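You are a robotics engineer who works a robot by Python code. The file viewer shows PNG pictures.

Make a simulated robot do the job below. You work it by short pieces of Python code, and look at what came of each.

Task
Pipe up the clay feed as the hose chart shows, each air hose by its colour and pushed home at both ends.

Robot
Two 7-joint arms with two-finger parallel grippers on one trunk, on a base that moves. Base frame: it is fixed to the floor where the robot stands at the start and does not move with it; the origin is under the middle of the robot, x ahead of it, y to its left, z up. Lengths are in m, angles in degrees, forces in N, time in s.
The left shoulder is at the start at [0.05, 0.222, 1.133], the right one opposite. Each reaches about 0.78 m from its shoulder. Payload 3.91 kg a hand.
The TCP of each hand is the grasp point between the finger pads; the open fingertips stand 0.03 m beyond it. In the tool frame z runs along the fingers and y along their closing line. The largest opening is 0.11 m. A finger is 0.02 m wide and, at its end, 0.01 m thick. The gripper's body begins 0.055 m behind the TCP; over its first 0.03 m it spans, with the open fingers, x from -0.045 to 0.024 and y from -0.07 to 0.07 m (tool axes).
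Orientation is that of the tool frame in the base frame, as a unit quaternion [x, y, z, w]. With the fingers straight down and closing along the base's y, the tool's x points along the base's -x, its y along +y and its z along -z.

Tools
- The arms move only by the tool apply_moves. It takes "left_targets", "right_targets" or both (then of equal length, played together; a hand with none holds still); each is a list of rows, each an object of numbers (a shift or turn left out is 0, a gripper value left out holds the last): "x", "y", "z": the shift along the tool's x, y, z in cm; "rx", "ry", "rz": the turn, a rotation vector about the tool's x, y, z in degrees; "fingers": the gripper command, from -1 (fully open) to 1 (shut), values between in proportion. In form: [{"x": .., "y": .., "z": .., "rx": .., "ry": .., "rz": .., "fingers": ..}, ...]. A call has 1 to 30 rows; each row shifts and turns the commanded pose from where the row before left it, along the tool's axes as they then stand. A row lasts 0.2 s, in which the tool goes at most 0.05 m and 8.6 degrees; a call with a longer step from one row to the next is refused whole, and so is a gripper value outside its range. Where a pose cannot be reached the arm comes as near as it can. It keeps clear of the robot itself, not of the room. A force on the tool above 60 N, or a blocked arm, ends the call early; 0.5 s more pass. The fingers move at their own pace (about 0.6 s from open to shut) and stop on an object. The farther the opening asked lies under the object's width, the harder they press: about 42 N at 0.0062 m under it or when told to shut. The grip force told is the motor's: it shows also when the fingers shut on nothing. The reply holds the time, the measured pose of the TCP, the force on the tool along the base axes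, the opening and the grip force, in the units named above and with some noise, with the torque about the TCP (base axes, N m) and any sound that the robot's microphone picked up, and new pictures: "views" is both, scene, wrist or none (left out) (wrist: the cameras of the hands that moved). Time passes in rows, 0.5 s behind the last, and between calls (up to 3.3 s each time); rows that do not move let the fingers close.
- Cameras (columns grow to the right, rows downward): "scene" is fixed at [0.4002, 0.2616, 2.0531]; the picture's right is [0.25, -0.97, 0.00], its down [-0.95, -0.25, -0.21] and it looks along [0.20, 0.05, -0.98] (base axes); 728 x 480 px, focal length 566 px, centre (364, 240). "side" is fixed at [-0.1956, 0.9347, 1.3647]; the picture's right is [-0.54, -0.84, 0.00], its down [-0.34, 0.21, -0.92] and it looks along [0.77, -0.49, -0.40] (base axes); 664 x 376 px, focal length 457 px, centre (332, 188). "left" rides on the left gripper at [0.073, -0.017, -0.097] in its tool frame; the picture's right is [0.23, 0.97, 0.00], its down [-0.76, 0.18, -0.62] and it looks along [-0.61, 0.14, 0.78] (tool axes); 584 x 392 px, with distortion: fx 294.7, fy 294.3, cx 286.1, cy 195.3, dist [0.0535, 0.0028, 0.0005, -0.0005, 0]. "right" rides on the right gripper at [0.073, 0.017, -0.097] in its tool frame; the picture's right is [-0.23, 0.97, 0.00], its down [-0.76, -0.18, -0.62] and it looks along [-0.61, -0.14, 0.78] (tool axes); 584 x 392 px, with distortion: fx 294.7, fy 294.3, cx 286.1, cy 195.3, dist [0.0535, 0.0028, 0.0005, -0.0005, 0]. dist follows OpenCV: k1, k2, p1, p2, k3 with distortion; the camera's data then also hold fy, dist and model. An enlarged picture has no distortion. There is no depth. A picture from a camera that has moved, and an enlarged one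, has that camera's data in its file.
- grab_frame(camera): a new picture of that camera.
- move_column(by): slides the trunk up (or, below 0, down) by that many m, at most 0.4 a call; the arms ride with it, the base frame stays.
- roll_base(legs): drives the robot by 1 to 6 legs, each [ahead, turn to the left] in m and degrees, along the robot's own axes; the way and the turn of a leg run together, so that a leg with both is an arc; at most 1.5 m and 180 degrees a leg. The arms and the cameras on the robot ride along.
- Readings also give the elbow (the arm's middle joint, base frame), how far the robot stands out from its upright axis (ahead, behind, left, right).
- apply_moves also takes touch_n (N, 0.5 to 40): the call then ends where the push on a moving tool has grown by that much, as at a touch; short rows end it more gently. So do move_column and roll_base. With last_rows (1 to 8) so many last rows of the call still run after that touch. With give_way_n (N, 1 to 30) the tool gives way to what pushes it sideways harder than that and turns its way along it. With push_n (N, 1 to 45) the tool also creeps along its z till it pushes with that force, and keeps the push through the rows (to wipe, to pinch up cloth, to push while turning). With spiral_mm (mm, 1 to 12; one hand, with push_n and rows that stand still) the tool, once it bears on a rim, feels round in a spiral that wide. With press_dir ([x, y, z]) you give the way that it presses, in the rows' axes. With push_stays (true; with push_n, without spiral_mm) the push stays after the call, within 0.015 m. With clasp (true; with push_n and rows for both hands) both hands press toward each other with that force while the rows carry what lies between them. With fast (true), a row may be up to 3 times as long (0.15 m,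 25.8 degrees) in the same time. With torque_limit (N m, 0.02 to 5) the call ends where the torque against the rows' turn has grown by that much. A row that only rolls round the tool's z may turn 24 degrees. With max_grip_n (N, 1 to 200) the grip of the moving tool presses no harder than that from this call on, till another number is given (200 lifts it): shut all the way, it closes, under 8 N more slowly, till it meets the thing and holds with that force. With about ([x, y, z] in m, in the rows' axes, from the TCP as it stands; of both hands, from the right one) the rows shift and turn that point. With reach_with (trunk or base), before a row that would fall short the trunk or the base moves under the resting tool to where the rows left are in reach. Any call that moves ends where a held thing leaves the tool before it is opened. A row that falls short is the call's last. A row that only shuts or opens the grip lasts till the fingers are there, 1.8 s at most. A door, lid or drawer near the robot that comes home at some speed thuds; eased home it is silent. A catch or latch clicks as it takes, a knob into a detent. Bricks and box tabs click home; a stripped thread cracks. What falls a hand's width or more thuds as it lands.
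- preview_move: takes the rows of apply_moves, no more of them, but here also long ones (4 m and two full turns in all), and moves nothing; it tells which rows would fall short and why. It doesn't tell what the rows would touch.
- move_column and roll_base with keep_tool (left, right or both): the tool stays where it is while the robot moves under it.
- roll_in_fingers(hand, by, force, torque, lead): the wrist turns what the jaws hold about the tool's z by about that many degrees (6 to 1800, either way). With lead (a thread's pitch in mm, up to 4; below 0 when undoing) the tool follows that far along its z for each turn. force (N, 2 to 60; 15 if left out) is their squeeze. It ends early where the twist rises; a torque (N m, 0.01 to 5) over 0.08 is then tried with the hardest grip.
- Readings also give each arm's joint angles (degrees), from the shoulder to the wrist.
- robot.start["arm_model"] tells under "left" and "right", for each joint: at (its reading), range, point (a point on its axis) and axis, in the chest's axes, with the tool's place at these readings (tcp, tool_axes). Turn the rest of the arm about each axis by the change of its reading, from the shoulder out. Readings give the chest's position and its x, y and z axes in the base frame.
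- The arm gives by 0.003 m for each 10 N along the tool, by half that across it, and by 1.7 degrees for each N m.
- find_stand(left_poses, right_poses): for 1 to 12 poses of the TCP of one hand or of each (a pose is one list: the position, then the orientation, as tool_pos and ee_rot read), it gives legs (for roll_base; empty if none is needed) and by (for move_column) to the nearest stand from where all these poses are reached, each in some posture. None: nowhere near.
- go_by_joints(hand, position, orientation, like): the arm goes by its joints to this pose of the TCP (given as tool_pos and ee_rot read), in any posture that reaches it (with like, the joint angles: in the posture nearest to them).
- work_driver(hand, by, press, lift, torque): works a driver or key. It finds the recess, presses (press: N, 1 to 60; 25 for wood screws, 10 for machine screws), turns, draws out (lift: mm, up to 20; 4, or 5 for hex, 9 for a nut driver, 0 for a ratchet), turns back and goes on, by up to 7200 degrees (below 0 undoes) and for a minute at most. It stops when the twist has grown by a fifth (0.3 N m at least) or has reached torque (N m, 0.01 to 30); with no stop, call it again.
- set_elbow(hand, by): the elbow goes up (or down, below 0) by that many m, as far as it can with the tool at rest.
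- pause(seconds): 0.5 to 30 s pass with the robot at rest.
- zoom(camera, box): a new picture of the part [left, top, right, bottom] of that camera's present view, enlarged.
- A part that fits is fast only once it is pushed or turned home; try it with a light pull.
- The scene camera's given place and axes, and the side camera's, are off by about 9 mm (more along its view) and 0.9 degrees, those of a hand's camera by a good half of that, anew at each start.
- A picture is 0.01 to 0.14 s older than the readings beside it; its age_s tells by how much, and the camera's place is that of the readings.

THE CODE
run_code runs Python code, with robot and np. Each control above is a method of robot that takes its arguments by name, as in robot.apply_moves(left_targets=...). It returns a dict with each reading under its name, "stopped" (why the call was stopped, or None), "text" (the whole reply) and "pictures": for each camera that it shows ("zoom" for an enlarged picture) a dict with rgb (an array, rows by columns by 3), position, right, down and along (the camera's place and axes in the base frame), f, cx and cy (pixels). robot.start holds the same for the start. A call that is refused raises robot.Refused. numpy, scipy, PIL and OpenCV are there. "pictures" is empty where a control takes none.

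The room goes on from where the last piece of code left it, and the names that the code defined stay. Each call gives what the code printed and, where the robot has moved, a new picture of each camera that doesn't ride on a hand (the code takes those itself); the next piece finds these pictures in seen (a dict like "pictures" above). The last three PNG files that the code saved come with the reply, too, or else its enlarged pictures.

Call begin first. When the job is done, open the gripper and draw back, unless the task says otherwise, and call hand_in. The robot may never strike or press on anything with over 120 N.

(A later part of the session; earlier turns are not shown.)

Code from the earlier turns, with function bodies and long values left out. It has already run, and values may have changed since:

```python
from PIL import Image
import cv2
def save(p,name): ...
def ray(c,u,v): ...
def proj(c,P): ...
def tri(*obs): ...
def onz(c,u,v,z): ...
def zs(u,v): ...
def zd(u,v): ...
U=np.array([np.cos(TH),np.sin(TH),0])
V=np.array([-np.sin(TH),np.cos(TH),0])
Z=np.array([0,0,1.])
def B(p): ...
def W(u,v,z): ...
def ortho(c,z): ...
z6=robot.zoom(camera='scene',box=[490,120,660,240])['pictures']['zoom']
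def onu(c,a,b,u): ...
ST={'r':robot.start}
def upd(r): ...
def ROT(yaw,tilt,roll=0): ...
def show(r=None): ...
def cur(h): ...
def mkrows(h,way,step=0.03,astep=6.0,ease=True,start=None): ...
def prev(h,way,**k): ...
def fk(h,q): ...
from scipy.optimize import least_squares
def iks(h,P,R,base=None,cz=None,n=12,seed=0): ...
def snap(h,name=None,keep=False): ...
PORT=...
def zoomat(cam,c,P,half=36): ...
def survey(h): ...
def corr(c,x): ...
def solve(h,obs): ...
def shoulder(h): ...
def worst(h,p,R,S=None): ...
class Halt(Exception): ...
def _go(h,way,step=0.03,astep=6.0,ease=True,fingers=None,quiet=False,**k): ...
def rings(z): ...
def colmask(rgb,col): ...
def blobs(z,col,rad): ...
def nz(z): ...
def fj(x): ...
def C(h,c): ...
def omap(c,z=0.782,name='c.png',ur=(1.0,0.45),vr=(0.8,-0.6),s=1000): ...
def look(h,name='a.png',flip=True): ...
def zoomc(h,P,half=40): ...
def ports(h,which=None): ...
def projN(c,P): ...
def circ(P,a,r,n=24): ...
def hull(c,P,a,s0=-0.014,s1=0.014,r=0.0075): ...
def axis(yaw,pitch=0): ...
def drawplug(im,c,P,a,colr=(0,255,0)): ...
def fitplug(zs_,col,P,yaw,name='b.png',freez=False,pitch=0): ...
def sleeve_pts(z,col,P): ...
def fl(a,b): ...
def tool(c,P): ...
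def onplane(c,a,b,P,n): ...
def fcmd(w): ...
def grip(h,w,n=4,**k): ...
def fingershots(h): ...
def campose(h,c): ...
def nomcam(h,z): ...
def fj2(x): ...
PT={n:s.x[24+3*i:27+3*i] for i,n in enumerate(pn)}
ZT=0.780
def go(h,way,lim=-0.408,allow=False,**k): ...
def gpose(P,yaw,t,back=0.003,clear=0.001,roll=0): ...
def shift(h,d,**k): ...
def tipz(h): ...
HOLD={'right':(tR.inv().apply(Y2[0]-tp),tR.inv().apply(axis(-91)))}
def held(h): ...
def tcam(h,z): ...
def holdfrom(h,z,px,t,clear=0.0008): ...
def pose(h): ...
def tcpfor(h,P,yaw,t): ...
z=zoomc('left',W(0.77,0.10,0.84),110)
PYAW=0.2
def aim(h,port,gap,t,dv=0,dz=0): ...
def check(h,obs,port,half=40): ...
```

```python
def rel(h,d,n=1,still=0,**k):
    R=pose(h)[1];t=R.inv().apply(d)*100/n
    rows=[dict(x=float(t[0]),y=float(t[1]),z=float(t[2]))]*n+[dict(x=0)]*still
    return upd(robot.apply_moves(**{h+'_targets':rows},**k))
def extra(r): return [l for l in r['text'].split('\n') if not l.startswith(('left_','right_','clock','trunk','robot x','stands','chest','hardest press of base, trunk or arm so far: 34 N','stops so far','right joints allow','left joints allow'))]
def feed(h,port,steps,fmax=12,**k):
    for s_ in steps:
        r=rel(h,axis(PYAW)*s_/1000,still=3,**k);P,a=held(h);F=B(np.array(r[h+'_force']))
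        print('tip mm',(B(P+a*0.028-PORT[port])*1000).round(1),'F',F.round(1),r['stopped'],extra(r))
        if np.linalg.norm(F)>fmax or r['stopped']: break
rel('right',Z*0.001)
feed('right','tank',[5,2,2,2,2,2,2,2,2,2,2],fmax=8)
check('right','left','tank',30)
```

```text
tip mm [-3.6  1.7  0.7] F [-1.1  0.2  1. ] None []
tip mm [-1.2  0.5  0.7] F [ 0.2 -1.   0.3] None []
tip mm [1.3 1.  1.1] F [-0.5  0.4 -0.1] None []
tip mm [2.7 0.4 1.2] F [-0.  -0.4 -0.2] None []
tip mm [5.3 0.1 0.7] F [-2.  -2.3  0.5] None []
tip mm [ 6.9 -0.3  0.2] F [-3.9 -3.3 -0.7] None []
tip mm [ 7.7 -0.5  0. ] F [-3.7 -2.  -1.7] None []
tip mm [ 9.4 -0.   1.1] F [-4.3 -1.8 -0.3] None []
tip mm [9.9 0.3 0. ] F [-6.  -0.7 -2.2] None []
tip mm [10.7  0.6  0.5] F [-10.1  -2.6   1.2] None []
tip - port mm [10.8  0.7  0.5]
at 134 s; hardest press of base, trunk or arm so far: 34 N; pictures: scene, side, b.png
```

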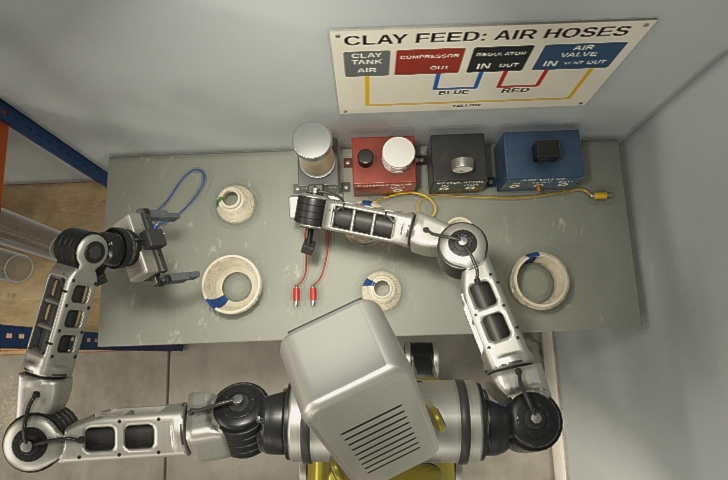

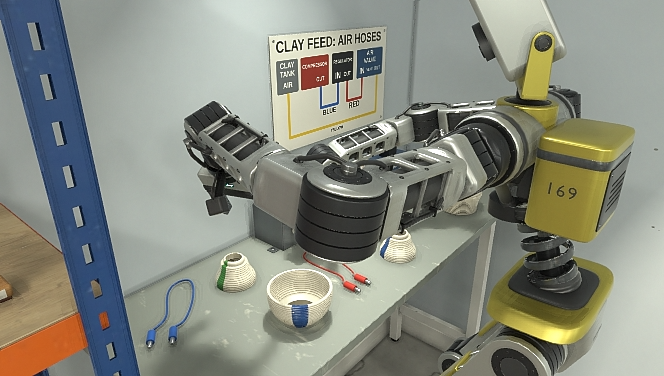

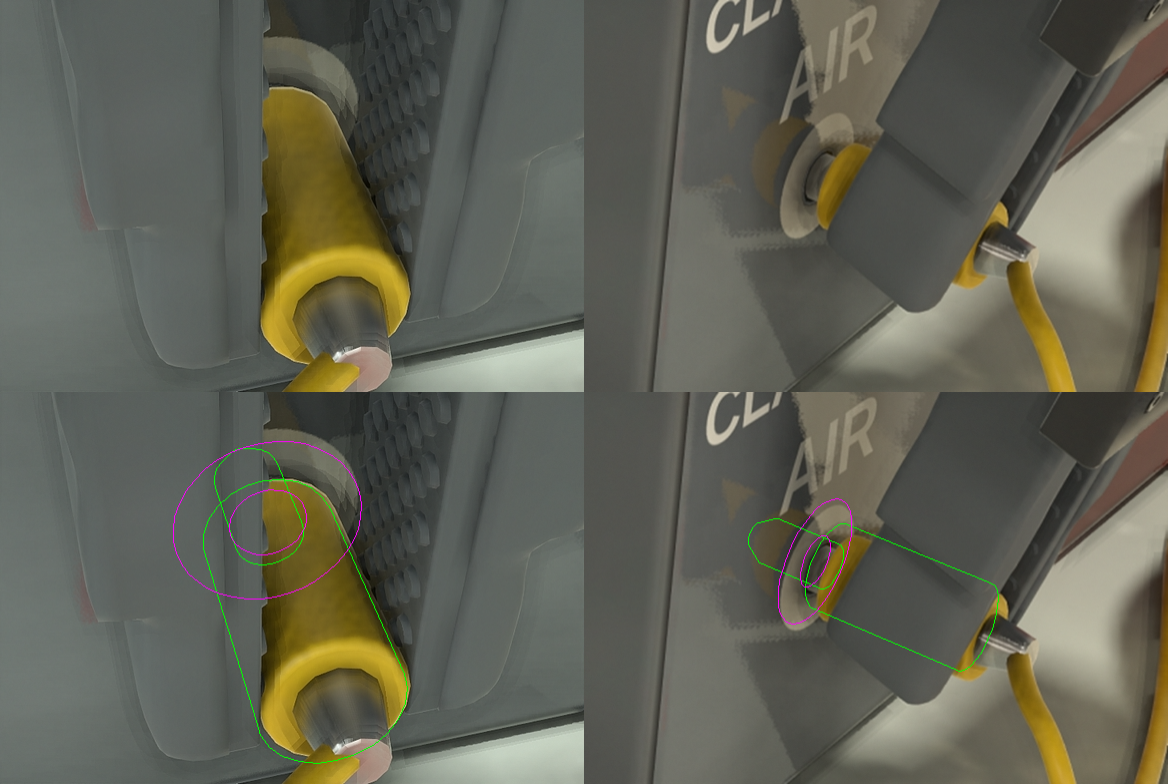

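```python
rel('right',-V*0.0004)
feed('right','tank',[1.5]*8,fmax=24)
check('right','left','tank',30)
```

```text
tip mm [12.   0.1  0.4] F [-10.2  -2.8  -0.1] None []
tip mm [14.1  0.7  0.3] F [-9.  -2.3 -0.1] None []
tip mm [14.   0.9  1.3] F [-9.2 -2.  -0.7] None ['heard: snap']
tip mm [15.1  0.3  0.6] F [-10.3  -2.6   1.7] None []
tip mm [16.3 -0.2  0.8] F [-13.6  -3.9  -0.2] None []
tip mm [15.6  0.5  0.4] F [-16.1  -4.6   1.1] None []
tip mm [16.2 -0.4 -0. ] F [-19.6  -5.9  -0.4] None []
tip mm [15.9  0.2  0.4] F [-21.9  -6.    1.2] None []
tip - port mm [16.2  0.3  0.4]
at 142 s; hardest press of base, trunk or arm so far: 34 N; pictures: scene, side, b.png
```

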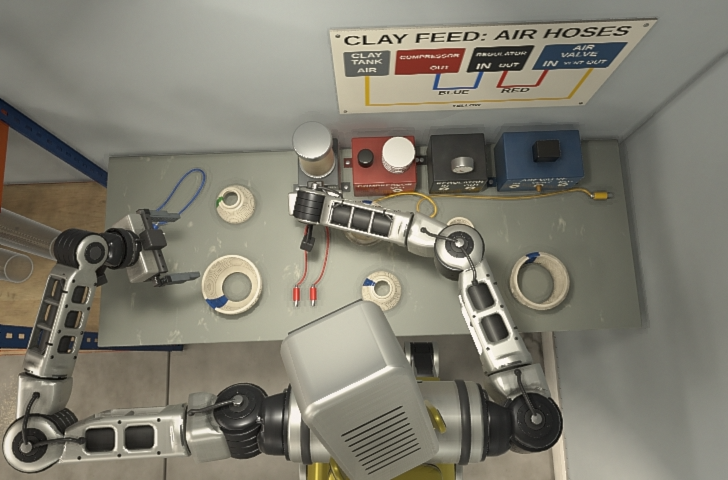

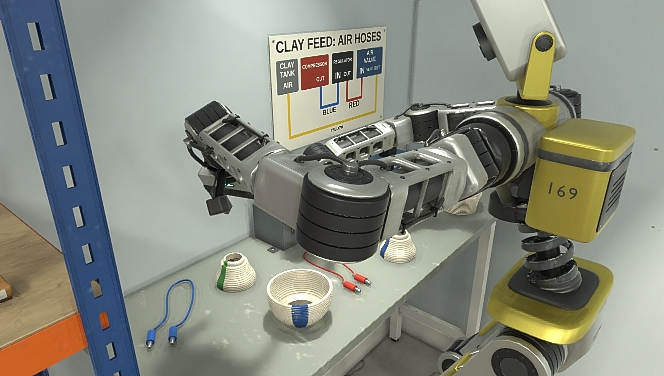

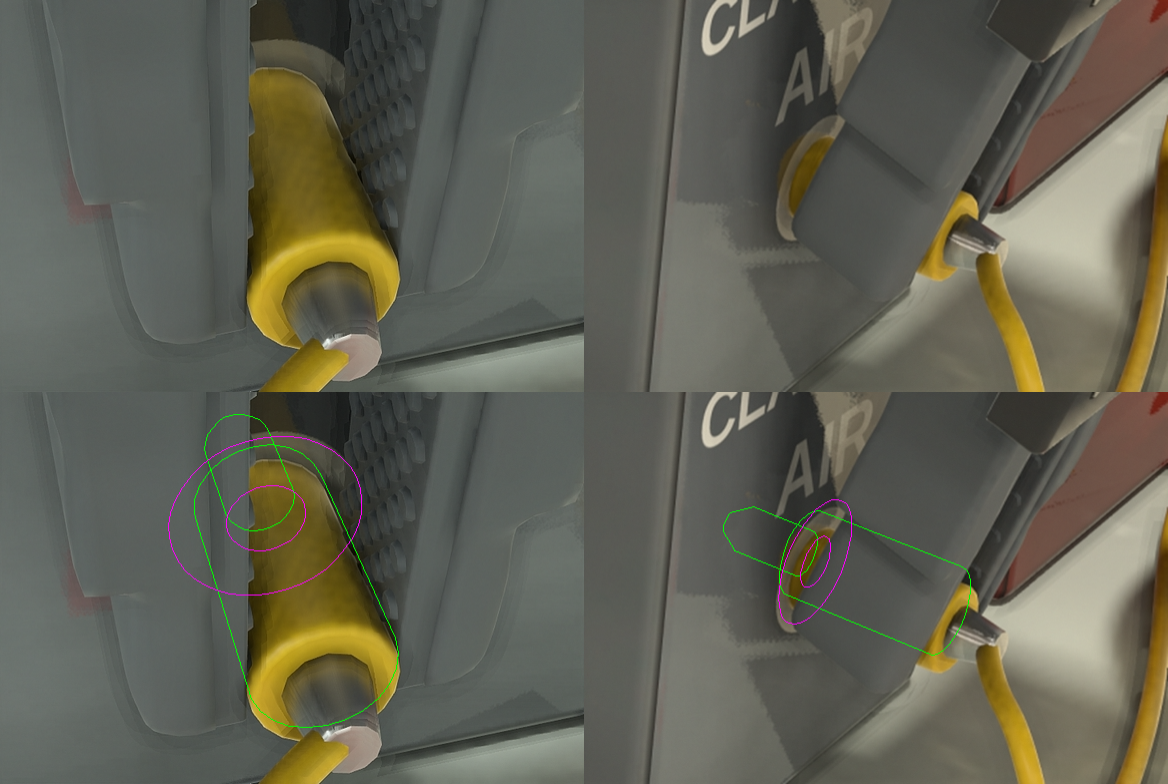

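```python
def force(h):
    return B(np.array(upd(robot.pause(seconds=0.6))[h+'_force']))
def pulltest(h,port):
    F=force(h)
    for i in range(12):
        d=-np.clip((3.0-F[0])/2.6,0.6,4)
        r=rel(h,axis(PYAW)*d/1000,still=4);F=B(np.array(r[h+'_force']));P,a=held(h)
        print('pull: tip',(B(P+a*0.028-PORT[port])*1000).round(1),'F',F.round(1),extra(r))
        if F[0]>2.3 or (B(P+a*0.028-PORT[port])[0]<0.012): break
    r=rel(h,axis(PYAW)*0.0035,still=4);P,a=held(h);print('rest: tip',(B(P+a*0.028-PORT[port])*1000).round(1),'F',B(np.array(r[h+'_force'])).round(1),extra(r))
pulltest('right','tank')
```

```text
pull: tip [16.5 -0.7  0.6] F [-13.5  -2.9  -1.8] []
pull: tip [16.5 -0.3  0.9] F [-4.8 -1.  -1.7] []
pull: tip [16.  -0.2  0.1] F [ 2.1  1.3 -3.4] []
pull: tip [15.9 -0.2  0.2] F [ 1.7  1.8 -2.5] []
pull: tip [16.2  0.3  0.3] F [ 4.5  1.3 -2.7] []
rest: tip [16.2 -0.1  0.4] F [-4.2 -0.4 -1.5] []
at 149 s; hardest press of base, trunk or arm so far: 34 N; pictures: scene, side
```

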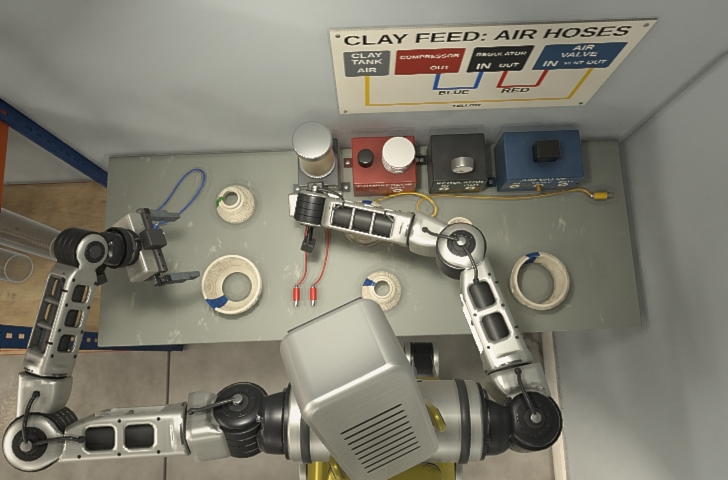

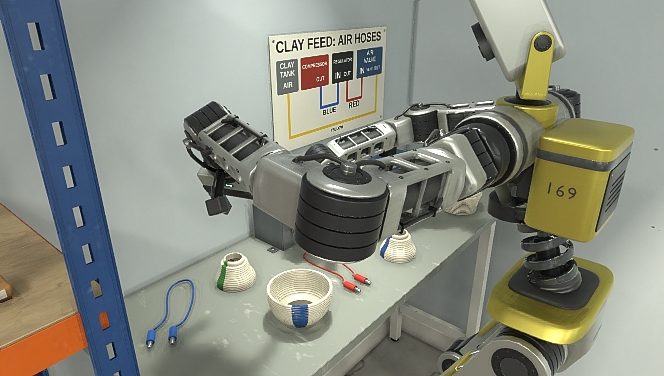

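```python
def release(h,w=0.026,up=0.16):
    grip(h,w,n=4);p,R=pose(h)
    go(h,(p-R.apply([0,0,0.04]),R),step=0.008,touch_n=6)
    p,R=pose(h);go(h,(p+Z*(up-0.04)-U*0.03,R),step=0.025)
release('right')
go('right',(W(0.66,-0.02,1.0),ROT(0,10)),fingers=-1)
upd(robot.pause(seconds=0.5))
z=zoomc('left',PORT['tank'],30);z2_=zoomc('left',W(0.77,0.10,0.83),110);Image.fromarray(np.hstack([z['rgb'][::-1,::-1],z2_['rgb'][::-1,::-1]])).save('b.png');c=look('right','c.png')
```

```text
right width 0.0264 grip 0.1 F [-0.7  0.2  0.6] None
right err mm [ 3.2  0.1 -0.1] deg 0.5 F [-0.3 -0.6  0. ] w 0.0264 el [ 0.63 -0.04  1.09] q [ 82 -11 -94  68  64 -81  79] None []
right err mm [-1.   0.9  1.2] deg 0.1 F [ 0.6 -0.5 -0.2] w 0.0264 el [ 0.63 -0.05  1.16] q [ 94 -10 -84  76  72 -94  82] None []
right err mm [-0.3 -0.3 -1. ] deg 0.3 F [-0.4 -1.3 -0.6] w 0.1098 el [ 0.57 -0.3   1.13] q [ 89  41 -77 126  87 -99  81] None []
at 159 s; hardest press of base, trunk or arm so far: 34 N; pictures: scene, side, b.png, c.png
```

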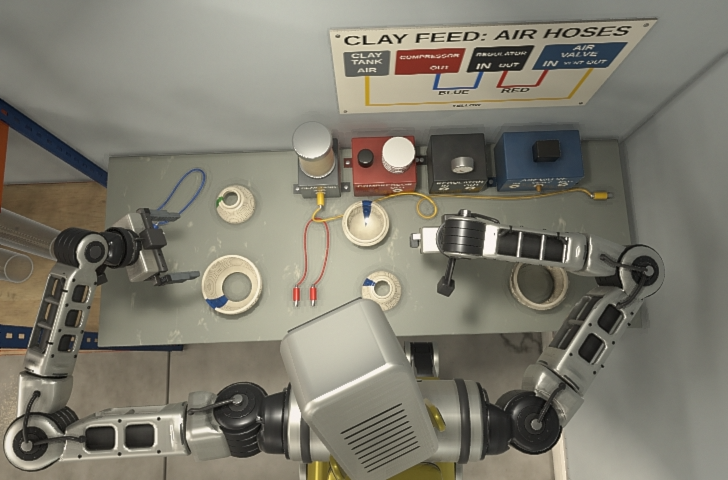

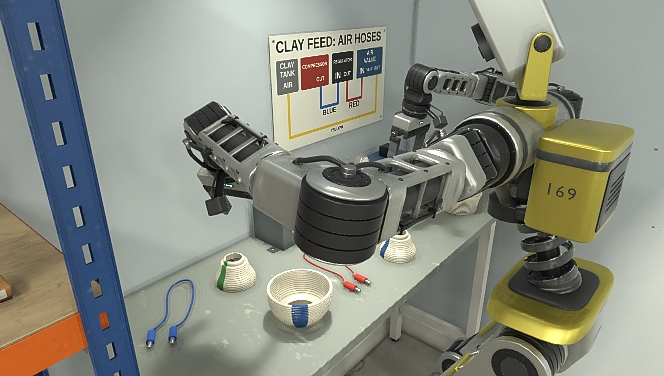

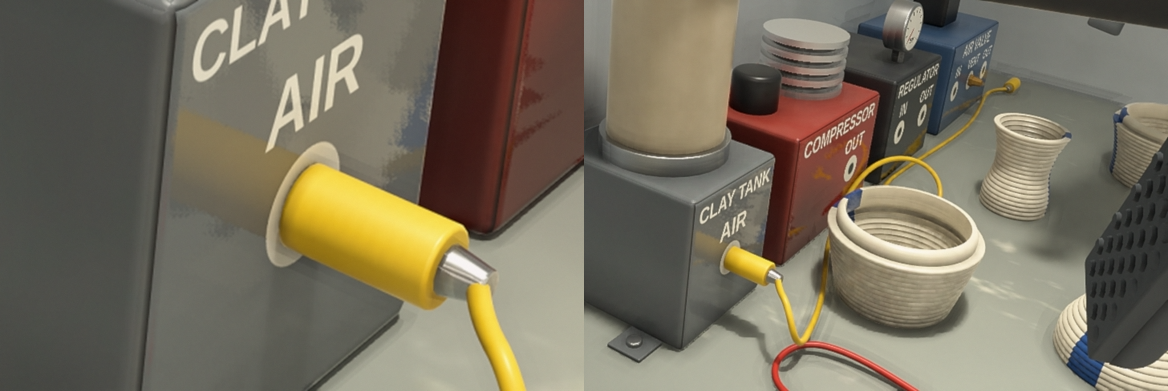

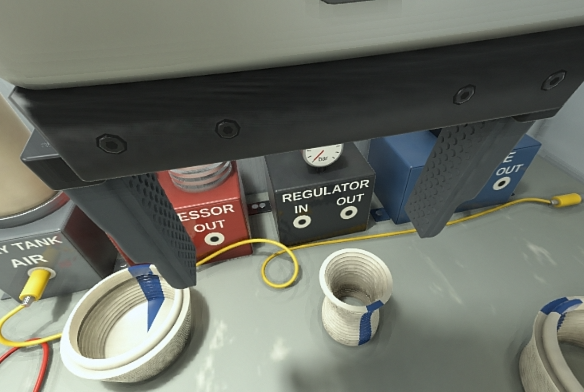

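```python
def fitplug(zs_,col,P,yaw,name='b.png',freez=False,pitch=0):
    if isinstance(zs_,dict): zs_=[zs_]
    D=[sleeve_pts(z,col,P) for z in zs_]
    if not freez: P=onz(zs_[0],*D[0][1],P[2])
    elif len(zs_)>1: P=tri(*[(z,*d[1]) for z,d in zip(zs_,D)])[0]
    def mk(x): return P+W(x[0],x[1],x[3] if freez else 0)/1000,axis(yaw+x[2],pitch+(x[4] if freez else 0))
    def f(x):
        Q,a=mk(x);res=[]
        for z,(cn,ce,sc) in zip(zs_,D):
            H=hull(z,Q,a,-0.0135,0.0135);res+=[cv2.pointPolygonTest(H,(float(p[0]),float(p[1])),True)/sc*1000 for p in cn]
        res=np.array(res);return np.where(res>0,0.4*res,res)
    def jac(x):
        f0=f(x);return np.array([(f(x+np.eye(len(x))[i]*0.05)-f0)/0.05 for i in range(len(x))]).T
    s=least_squares(f,np.zeros(5 if freez else 3),jac=jac,loss='soft_l1',f_scale=0.5);Q,a=mk(s.x)
    ims=[]
    for z in zs_:
        im=z['rgb'].copy();drawplug(im,z,Q,a);ims.append(cv2.resize(im,(584,392)))
    if name: Image.fromarray(np.hstack(ims)).save(name)
    print(col,'B',B(Q),'yaw %.1f'%(yaw+s.x[2]),'pitch %.1f'%(pitch+s.x[4]) if freez else '','res %.2f'%np.median(abs(s.fun)))
    return Q,yaw+s.x[2]
go('right',[(W(0.72,-0.25,1.0),ROT(-50,10)),(W(0.785,-0.385,0.93),ROT(-90,3))],fingers=fcmd(0.034))
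go('right',(W(0.792,-0.405,0.87),ROT(-90,2)),step=0.015);upd(robot.pause(seconds=0.5))
c=look('right');zz=zoomc('right',PT['y1'],70);Y1=fitplug(zz,'yellow',PT['y1'],-90)
```

```text
right err mm [ 1.1 -0.4  1.4] deg 0.3 F [ 0.7  0.8 -0.3] w 0.0342 el [ 0.5  -0.36  1.11] q [ 81  60 -78  64  81 -92  91] None []
right err mm [ 0.2  1.1 -0.8] deg 0.2 F [ 0.6 -0.2 -0.1] w 0.0342 el [ 0.51 -0.35  1.09] q [ 74  57 -78  54  81 -84  85] None []
yellow B [ 0.7975 -0.4145  0.7872] yaw -90.5  res 0.04
at 166 s; hardest press of base, trunk or arm so far: 34 N; pictures: scene, side, a.png, b.png
```

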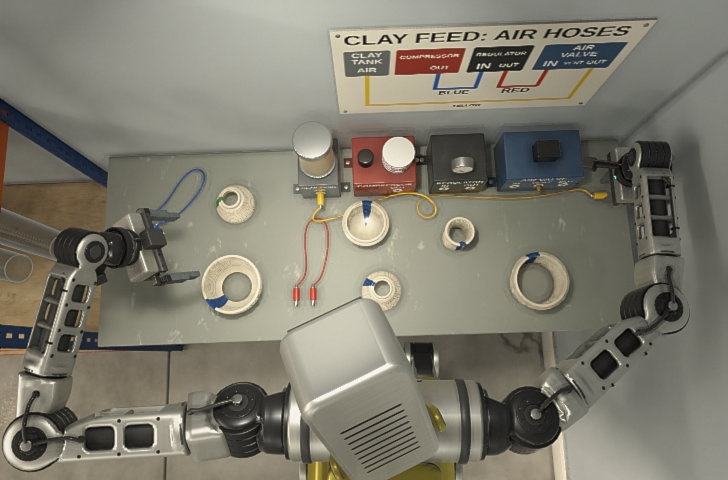

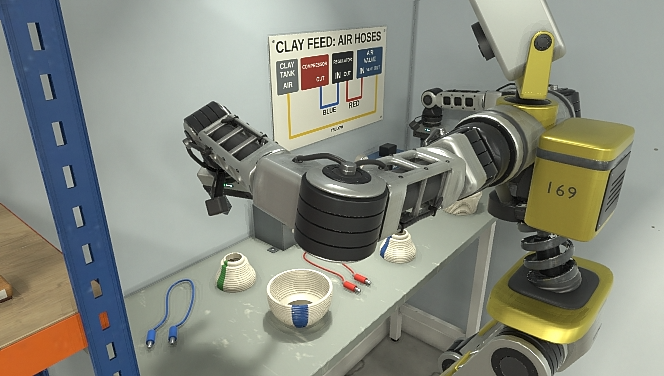

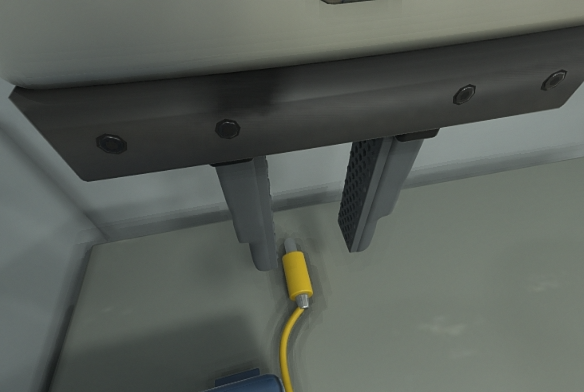

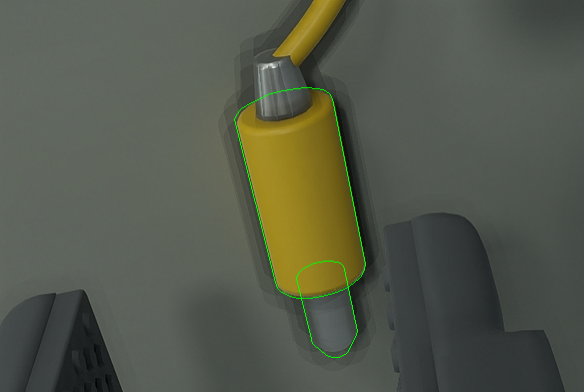

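```python
def pick(h,P,yaw,t,back=0.003):
    p,R=gpose(P,yaw,t,back=back)
    go(h,(p+Z*0.008,R),step=0.008,touch_n=5)
    r=go(h,(p-Z*0.004,R),step=0.0015,ease=False,touch_n=3,allow=True,quiet=True);tz=tipz(h);print('tip z',tz)
    if not r['stopped'] or abs(tz-ZT)>0.0028: raise Halt('no clean touch')
    rel(h,Z*0.0009)
    grip(h,0.0,n=5)
    tr=np.radians(t);up=np.array([-np.sin(tr),0,-np.cos(tr)]);a=np.array([-np.cos(tr),0,np.sin(tr)])
    Q=np.array([0.0098,0,0.03])+up*(0.0075-0.0008);Q=Q-a*(Q[0]/a[0])
    HOLD[h]=(Q+a*back,a)
    return holdshot(h)
def holdshot(h,name='b.png'):
    z=zoomc(h,held(h)[0],70);im=z['rgb'].copy();drawplug(im,tcam(h,z),*HOLD[h]);Image.fromarray(np.hstack([z['rgb'],im])).save(name);print(HOLD[h]);return z
za=pick('right',Y1[0],Y1[1],2,back=0.002)
rel('right',Z*0.02,n=3);c=look('right')
```

```text
right err mm [ 0.6 -0.9  0. ] deg 0.4 F [ 0.7  0.1 -1.1] w 0.0342 el [ 0.53 -0.33  1.07] q [ 69  51 -77  43  82 -78  80] None []
right err mm [ 0.4 -0.6  3. ] deg 0.3 F [-0.8 -0.3  0.4] w 0.0342 el [ 0.53 -0.33  1.06] q [ 68  51 -77  43  81 -77  80] stopped in row 9 (right hand): the force on the tool changed by as much as was asked; the commanded pose now lies on the row's line, as far along as the tool got ["stopped in row 9 (right hand): the force on the tool changed by as much as was asked; the commanded pose now lies on the row's line, as far along as the tool got"]
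tip z 0.7797147381990106
right width 0.0132 grip 41.8 F [-0.2 -0.4  0.8] None
(array([-0.002 ,  0.    ,  0.0237]), array([-0.9994,  0.    ,  0.0349]))
at 174 s; hardest press of base, trunk or arm so far: 34 N; pictures: scene, side, b.png, a.png
```

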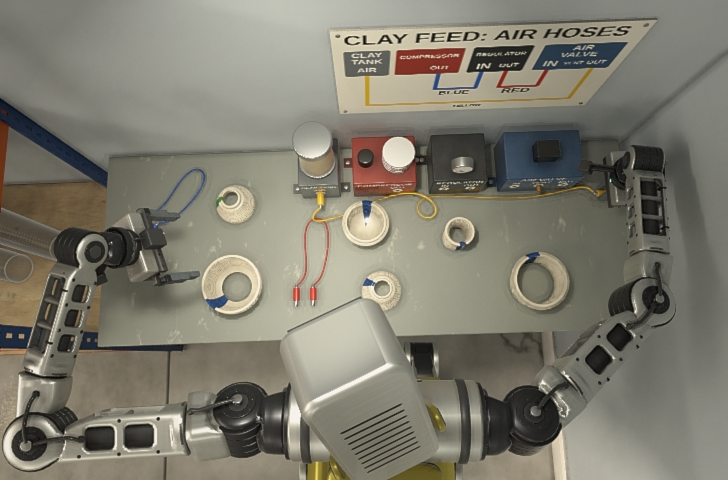

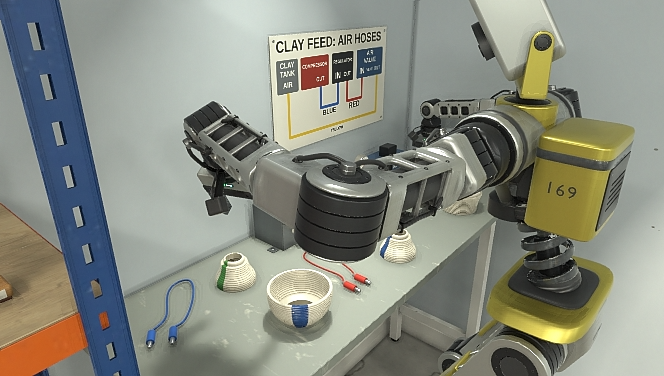

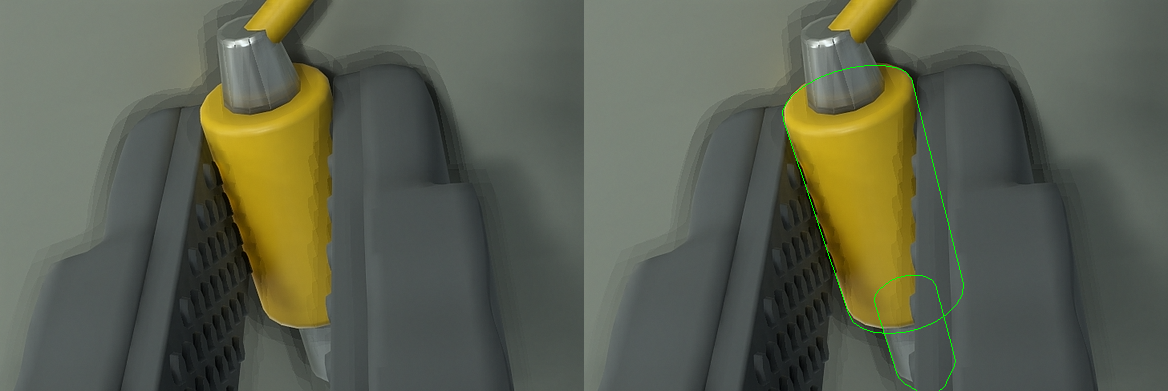

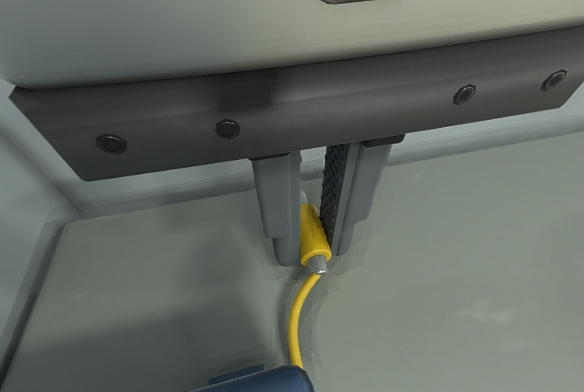

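```python
Z6=C('scene',z6)
for a in [(216,80),(302,78),(305,148),(218,152)]: print(B(onz(Z6,*a,0.917)))
go('right',[tcpfor('right',W(0.75,-0.40,0.83),-80,2),tcpfor('right',W(0.735,-0.35,0.84),-30,2),tcpfor('right',W(0.745,-0.318,0.835),0,2)],step=0.012)
upd(robot.pause(seconds=0.5));c=look('right');ports('right',['vout','vin'])
z=zoomc('left',W(0.77,-0.1,0.83),80);Image.fromarray(z['rgb'][::-1,::-1]).save('c.png')
z=holdshot('right')
```

```text
[ 0.8879 -0.2406  0.917 ]
[ 0.8874 -0.2863  0.917 ]
[ 0.8483 -0.2841  0.917 ]
[ 0.8477 -0.2381  0.917 ]
right err mm [ 0.3 -0.4 -0.6] deg 0.1 F [-0.8  1.   0.4] w 0.0132 el [ 0.45 -0.38  1.09] q [ 67  68 -76  86  81 -80  16] None []
(array([-0.002 ,  0.    ,  0.0237]), array([-0.9994,  0.    ,  0.0349]))
at 181 s; hardest press of base, trunk or arm so far: 34 N; pictures: scene, side, a.png, c.png, b.png
```

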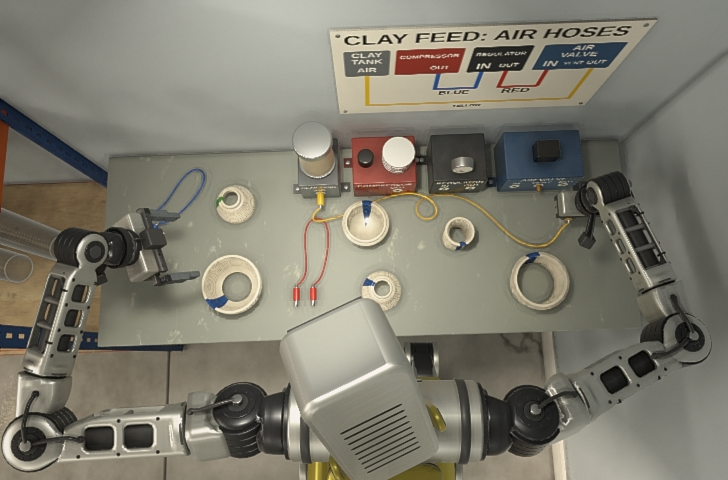

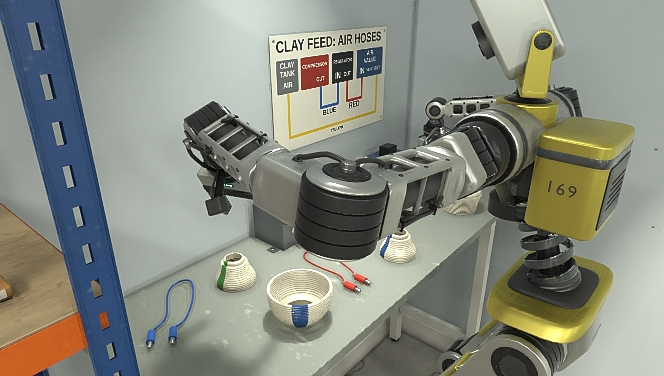

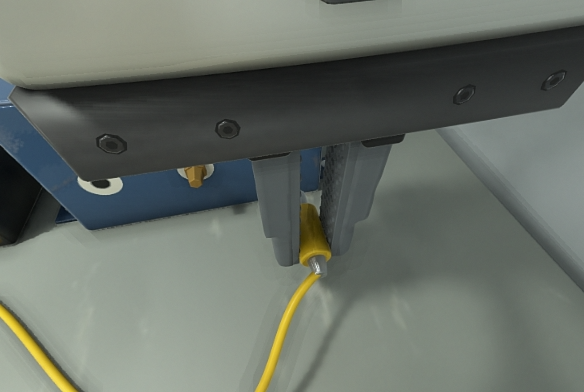

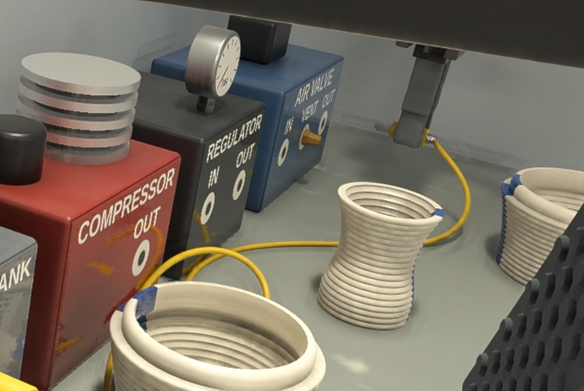

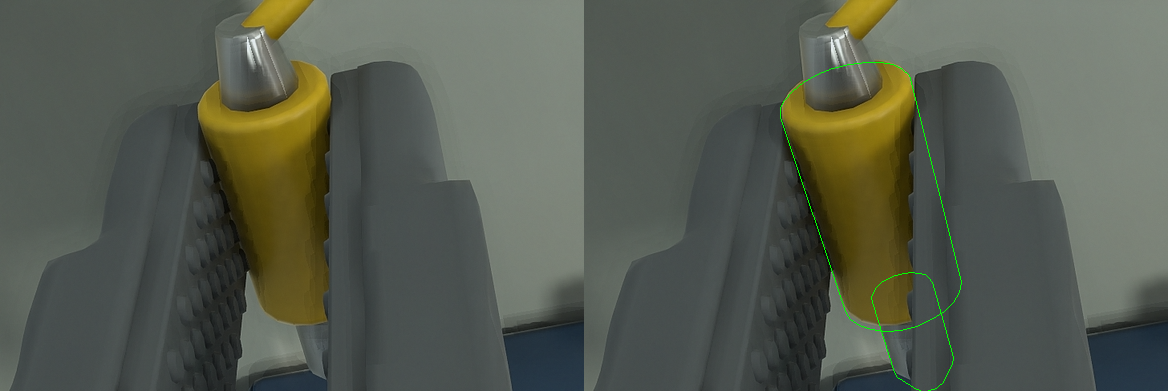

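```python
go('right',aim('right','vout',0.008,2,dz=0.0003),step=0.01,touch_n=6)
check('right','left','vout',20)
```

```text
right err mm [-0.1  0.5 -0.7] deg 0.2 F [ 0.3 -0.1 -0.5] w 0.0132 el [ 0.49 -0.37  1.08] q [ 68  60 -76  76  80 -80  13] None []
tip - port mm [-8.3  0.4 -0.3]
at 184 s; hardest press of base, trunk or arm so far: 34 N; pictures: scene, side, b.png
```

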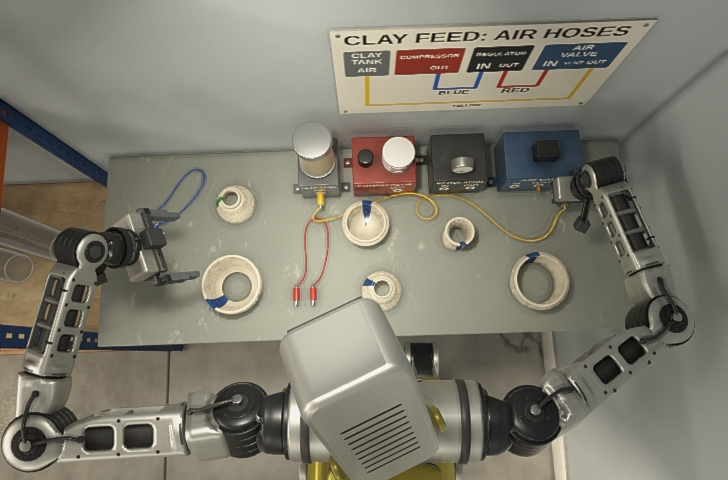

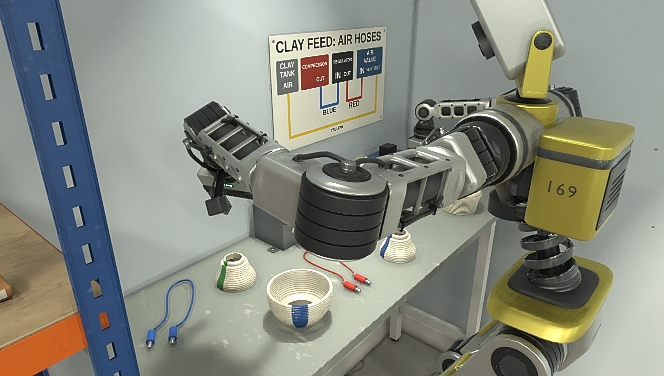

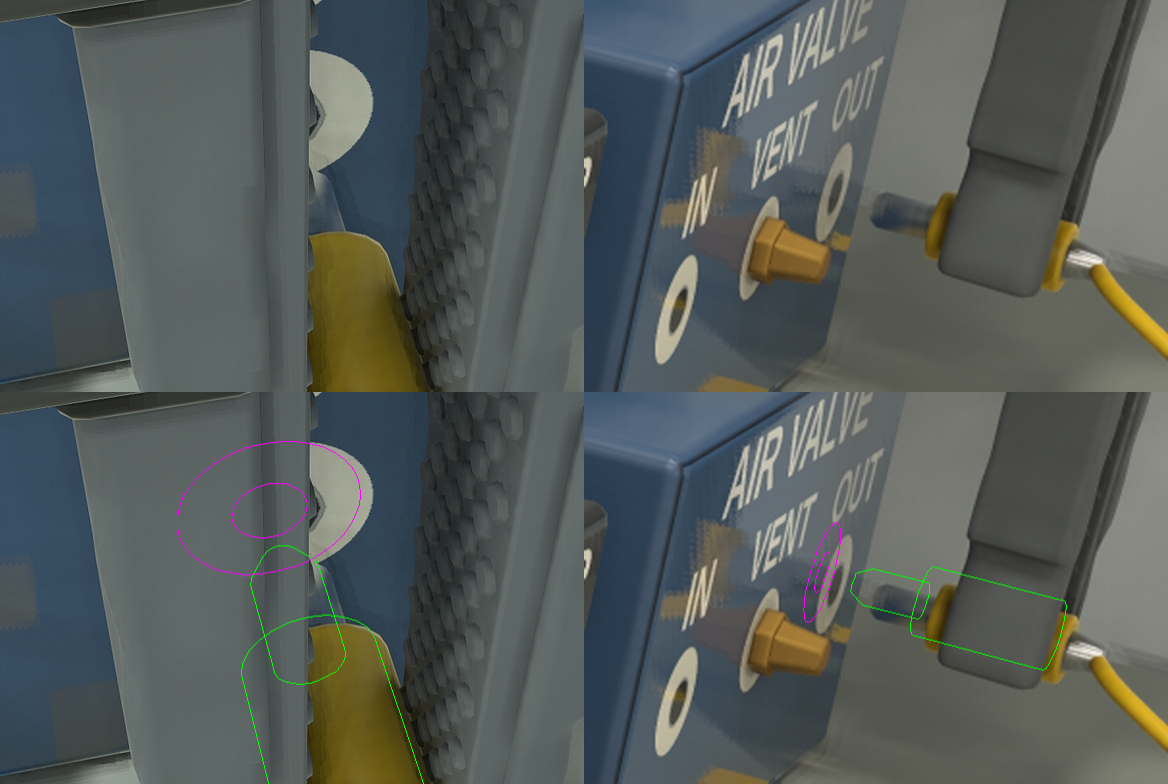

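```python
def insert(h,port,first=5):
    snap_=False;rel(h,axis(PYAW)*first/1000,n=2)
    for i in range(24):
        r=rel(h,axis(PYAW)*0.002,still=3);P,a=held(h);F=B(np.array(r[h+'_force']));e=B(P+a*0.028-PORT[port])*1000;ex=extra(r)
        snap_=snap_ or any('snap' in l or 'click' in l for l in ex)
        print('tip mm',e.round(1),'F',F.round(1),r['stopped'],ex)
        if r['stopped'] or (e[0]<6 and np.linalg.norm(F)>8) or np.linalg.norm(F)>19 or (snap_ and F[0]<-15): break
        lat=np.array([0,F[1],F[2]])
        if e[0]>3 and np.linalg.norm(lat)>3: rel(h,W(*(lat*0.00012)))
    return snap_
rel('right',-V*0.0015)
ok=insert('right','vout');print(ok)
check('right','left','vout',20)
```

```text
tip mm [-1.5 -0.4 -0.9] F [ 0.2 -0.6 -0.3] None []
tip mm [ 1.9  0.  -0.5] F [0.1 0.9 0.4] None []
tip mm [ 2.4 -0.9 -0.4] F [-2.7  1.3  0.8] None []
tip mm [4.7 0.1 0.3] F [-3.1  2.6  1.2] None []
tip mm [ 5.5 -0.2  0.6] F [-4.4  2.7  2.4] None []
tip mm [7.3 0.2 0.7] F [-2.6  2.9 -0.3] None []
tip mm [ 8.4 -0.   0.9] F [-5.6  1.2  2.5] None []
tip mm [ 9.2 -0.6  0.9] F [-7.5  2.5  3.1] None []
tip mm [10.   0.4  1. ] F [-10.2   2.2   3.3] None []
tip mm [13.4  0.1  1.3] F [-8.9  1.   1.6] None []
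tip mm [15.1  0.4  0.3] F [-9.4  1.9  1.9] None ['heard: snap']
tip mm [15.7  0.3 -0.2] F [-14.8   2.9   2.6] None []
tip mm [15.1  0.3  0.3] F [-16.6   1.    3.8] None []
True
tip - port mm [15.1  0.4  0.3]
at 198 s; hardest press of base, trunk or arm so far: 34 N; pictures: scene, side, b.png
```

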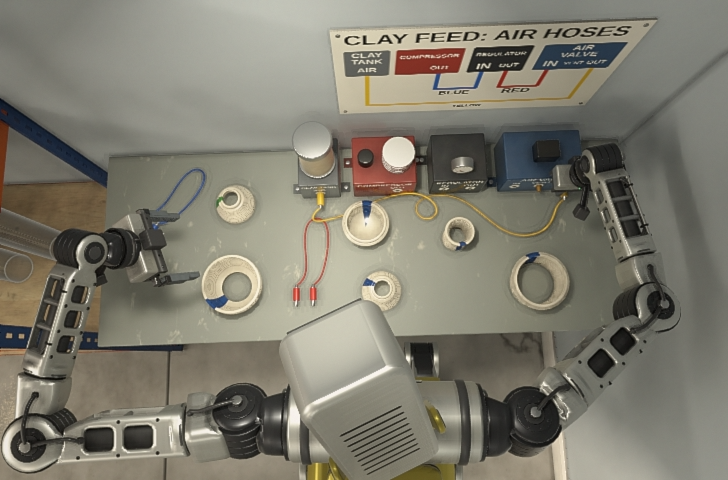

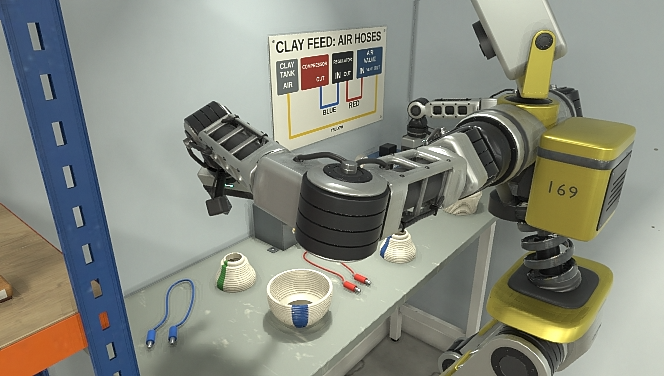

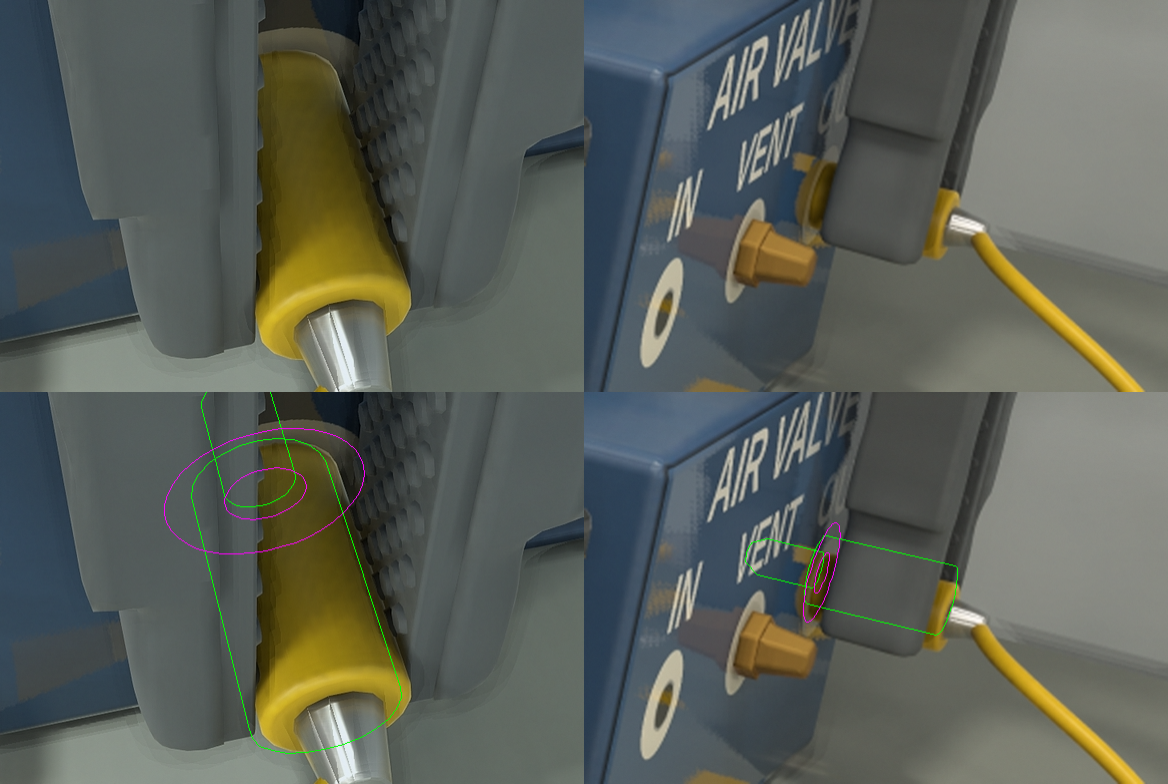

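```python
pulltest('right','vout');release('right')
go('right',(W(0.70,-0.02,0.96),ROT(10,20)),fingers=-1);upd(robot.pause(seconds=0.5))
c=look('right');zr=zoomc('right',W(0.79,0.03,0.81),100);Image.fromarray(zr['rgb'][::-1,::-1]).save('b.png')
zl_=zoomc('left',W(0.79,0.03,0.82),45);Image.fromarray(zl_['rgb'][::-1,::-1]).save('c.png')
```

```text
pull: tip [15.   0.6  0.5] F [-7.9  0.   1.6] []
pull: tip [15.2  0.7  0.5] F [-0.  -2.9  0.1] []
pull: tip [15.1  0.3 -0.2] F [ 2.1 -3.1 -0.1] []
pull: tip [14.9  0.   0.2] F [ 5.2 -4.4 -1.1] []
rest: tip [14.9  0.1  0.7] F [-2.5 -1.6 -1.2] []
right width 0.0264 grip 0.0 F [0.8 0.1 0.1] None
right err mm [ 0.2 -0.4  1.7] deg 0.1 F [ 0.2 -0.3  1. ] w 0.0264 el [ 0.51 -0.35  1.09] q [ 75  57 -76  72  81 -86  12] None []
right err mm [-0.   0.7 -0.2] deg 0.4 F [ 0.6  0.2 -0.5] w 0.0264 el [ 0.49 -0.37  1.13] q [  85   62  -70   80   84 -103   15] None []
right err mm [ 0.7 -0.5 -0.9] deg 0.0 F [-0.2  0.4  0.2] w 0.1101 el [ 0.56 -0.31  1.1 ] q [ 79  44 -78 126  67 -91  67] None []
at 214 s; hardest press of base, trunk or arm so far: 34 N; pictures: scene, side, a.png, b.png, c.png
```

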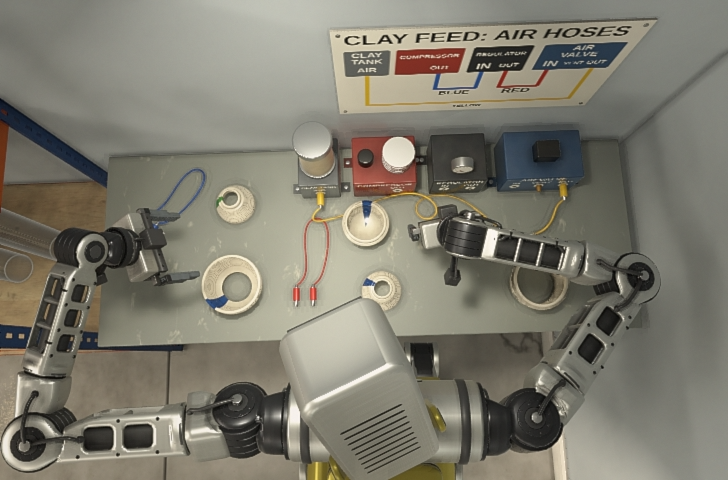

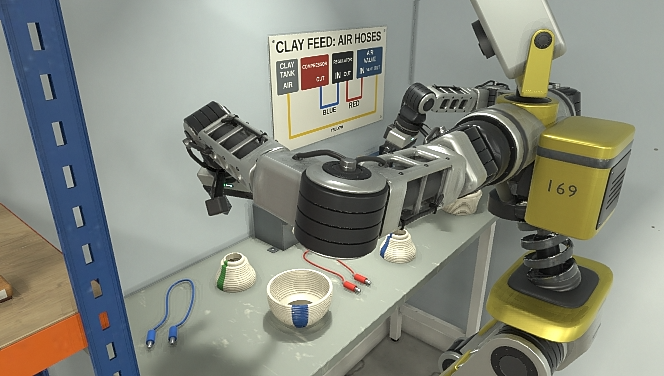

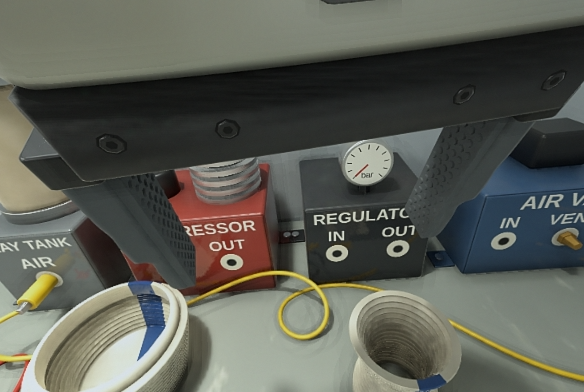

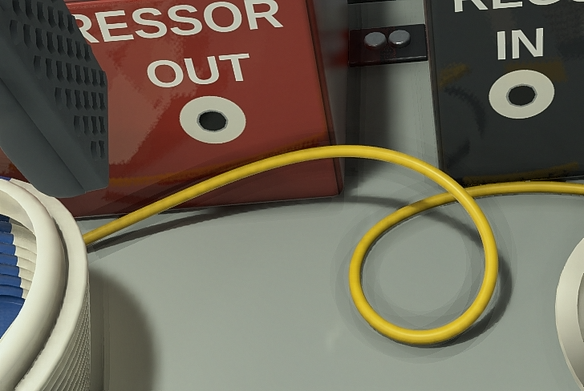

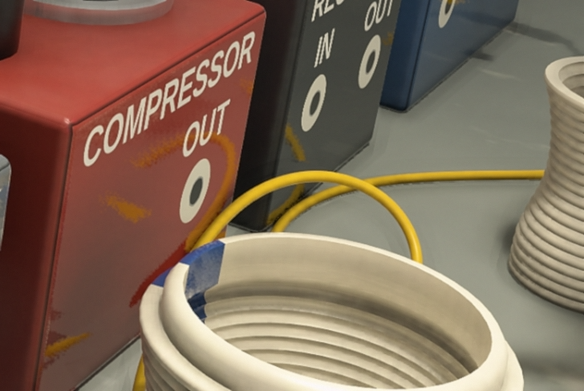

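```python
way=[(W(0.66,0.12,1.02),ROT(90,15)),(W(0.615,0.29,0.95),ROT(179,15))]
prev('right',way)
go('right',way,fingers=fcmd(0.032),astep=7)
go('right',(W(0.60,0.294,0.87),ROT(180,15)),step=0.015);upd(robot.pause(seconds=0.5))
c=look('right');zz=zoomc('right',PT['r1'],70);R1=fitplug(zz,'red',PT['r1'],180)
z=zoomc('left',W(0.70,0.26,0.80),90);Image.fromarray(z['rgb'][::-1,::-1]).save('c.png')
```

```text
every row is in reach
right err mm [-2.1 -0.8  0.9] deg 0.2 F [-0.7 -0.7  0.1] w 0.0324 el [0.61 0.01 1.11] q [ 83 -21 -82  67  96 -98 -92] None []
right err mm [0.  2.  0.1] deg 0.3 F [0.5 0.3 0.2] w 0.0324 el [0.61 0.01 1.06] q [ 74 -21 -90  66  89 -91 -95] None []
red B [0.5889 0.2943 0.7874] yaw 179.3  res 0.07
at 223 s; hardest press of base, trunk or arm so far: 34 N; pictures: scene, side, a.png, b.png, c.png
```

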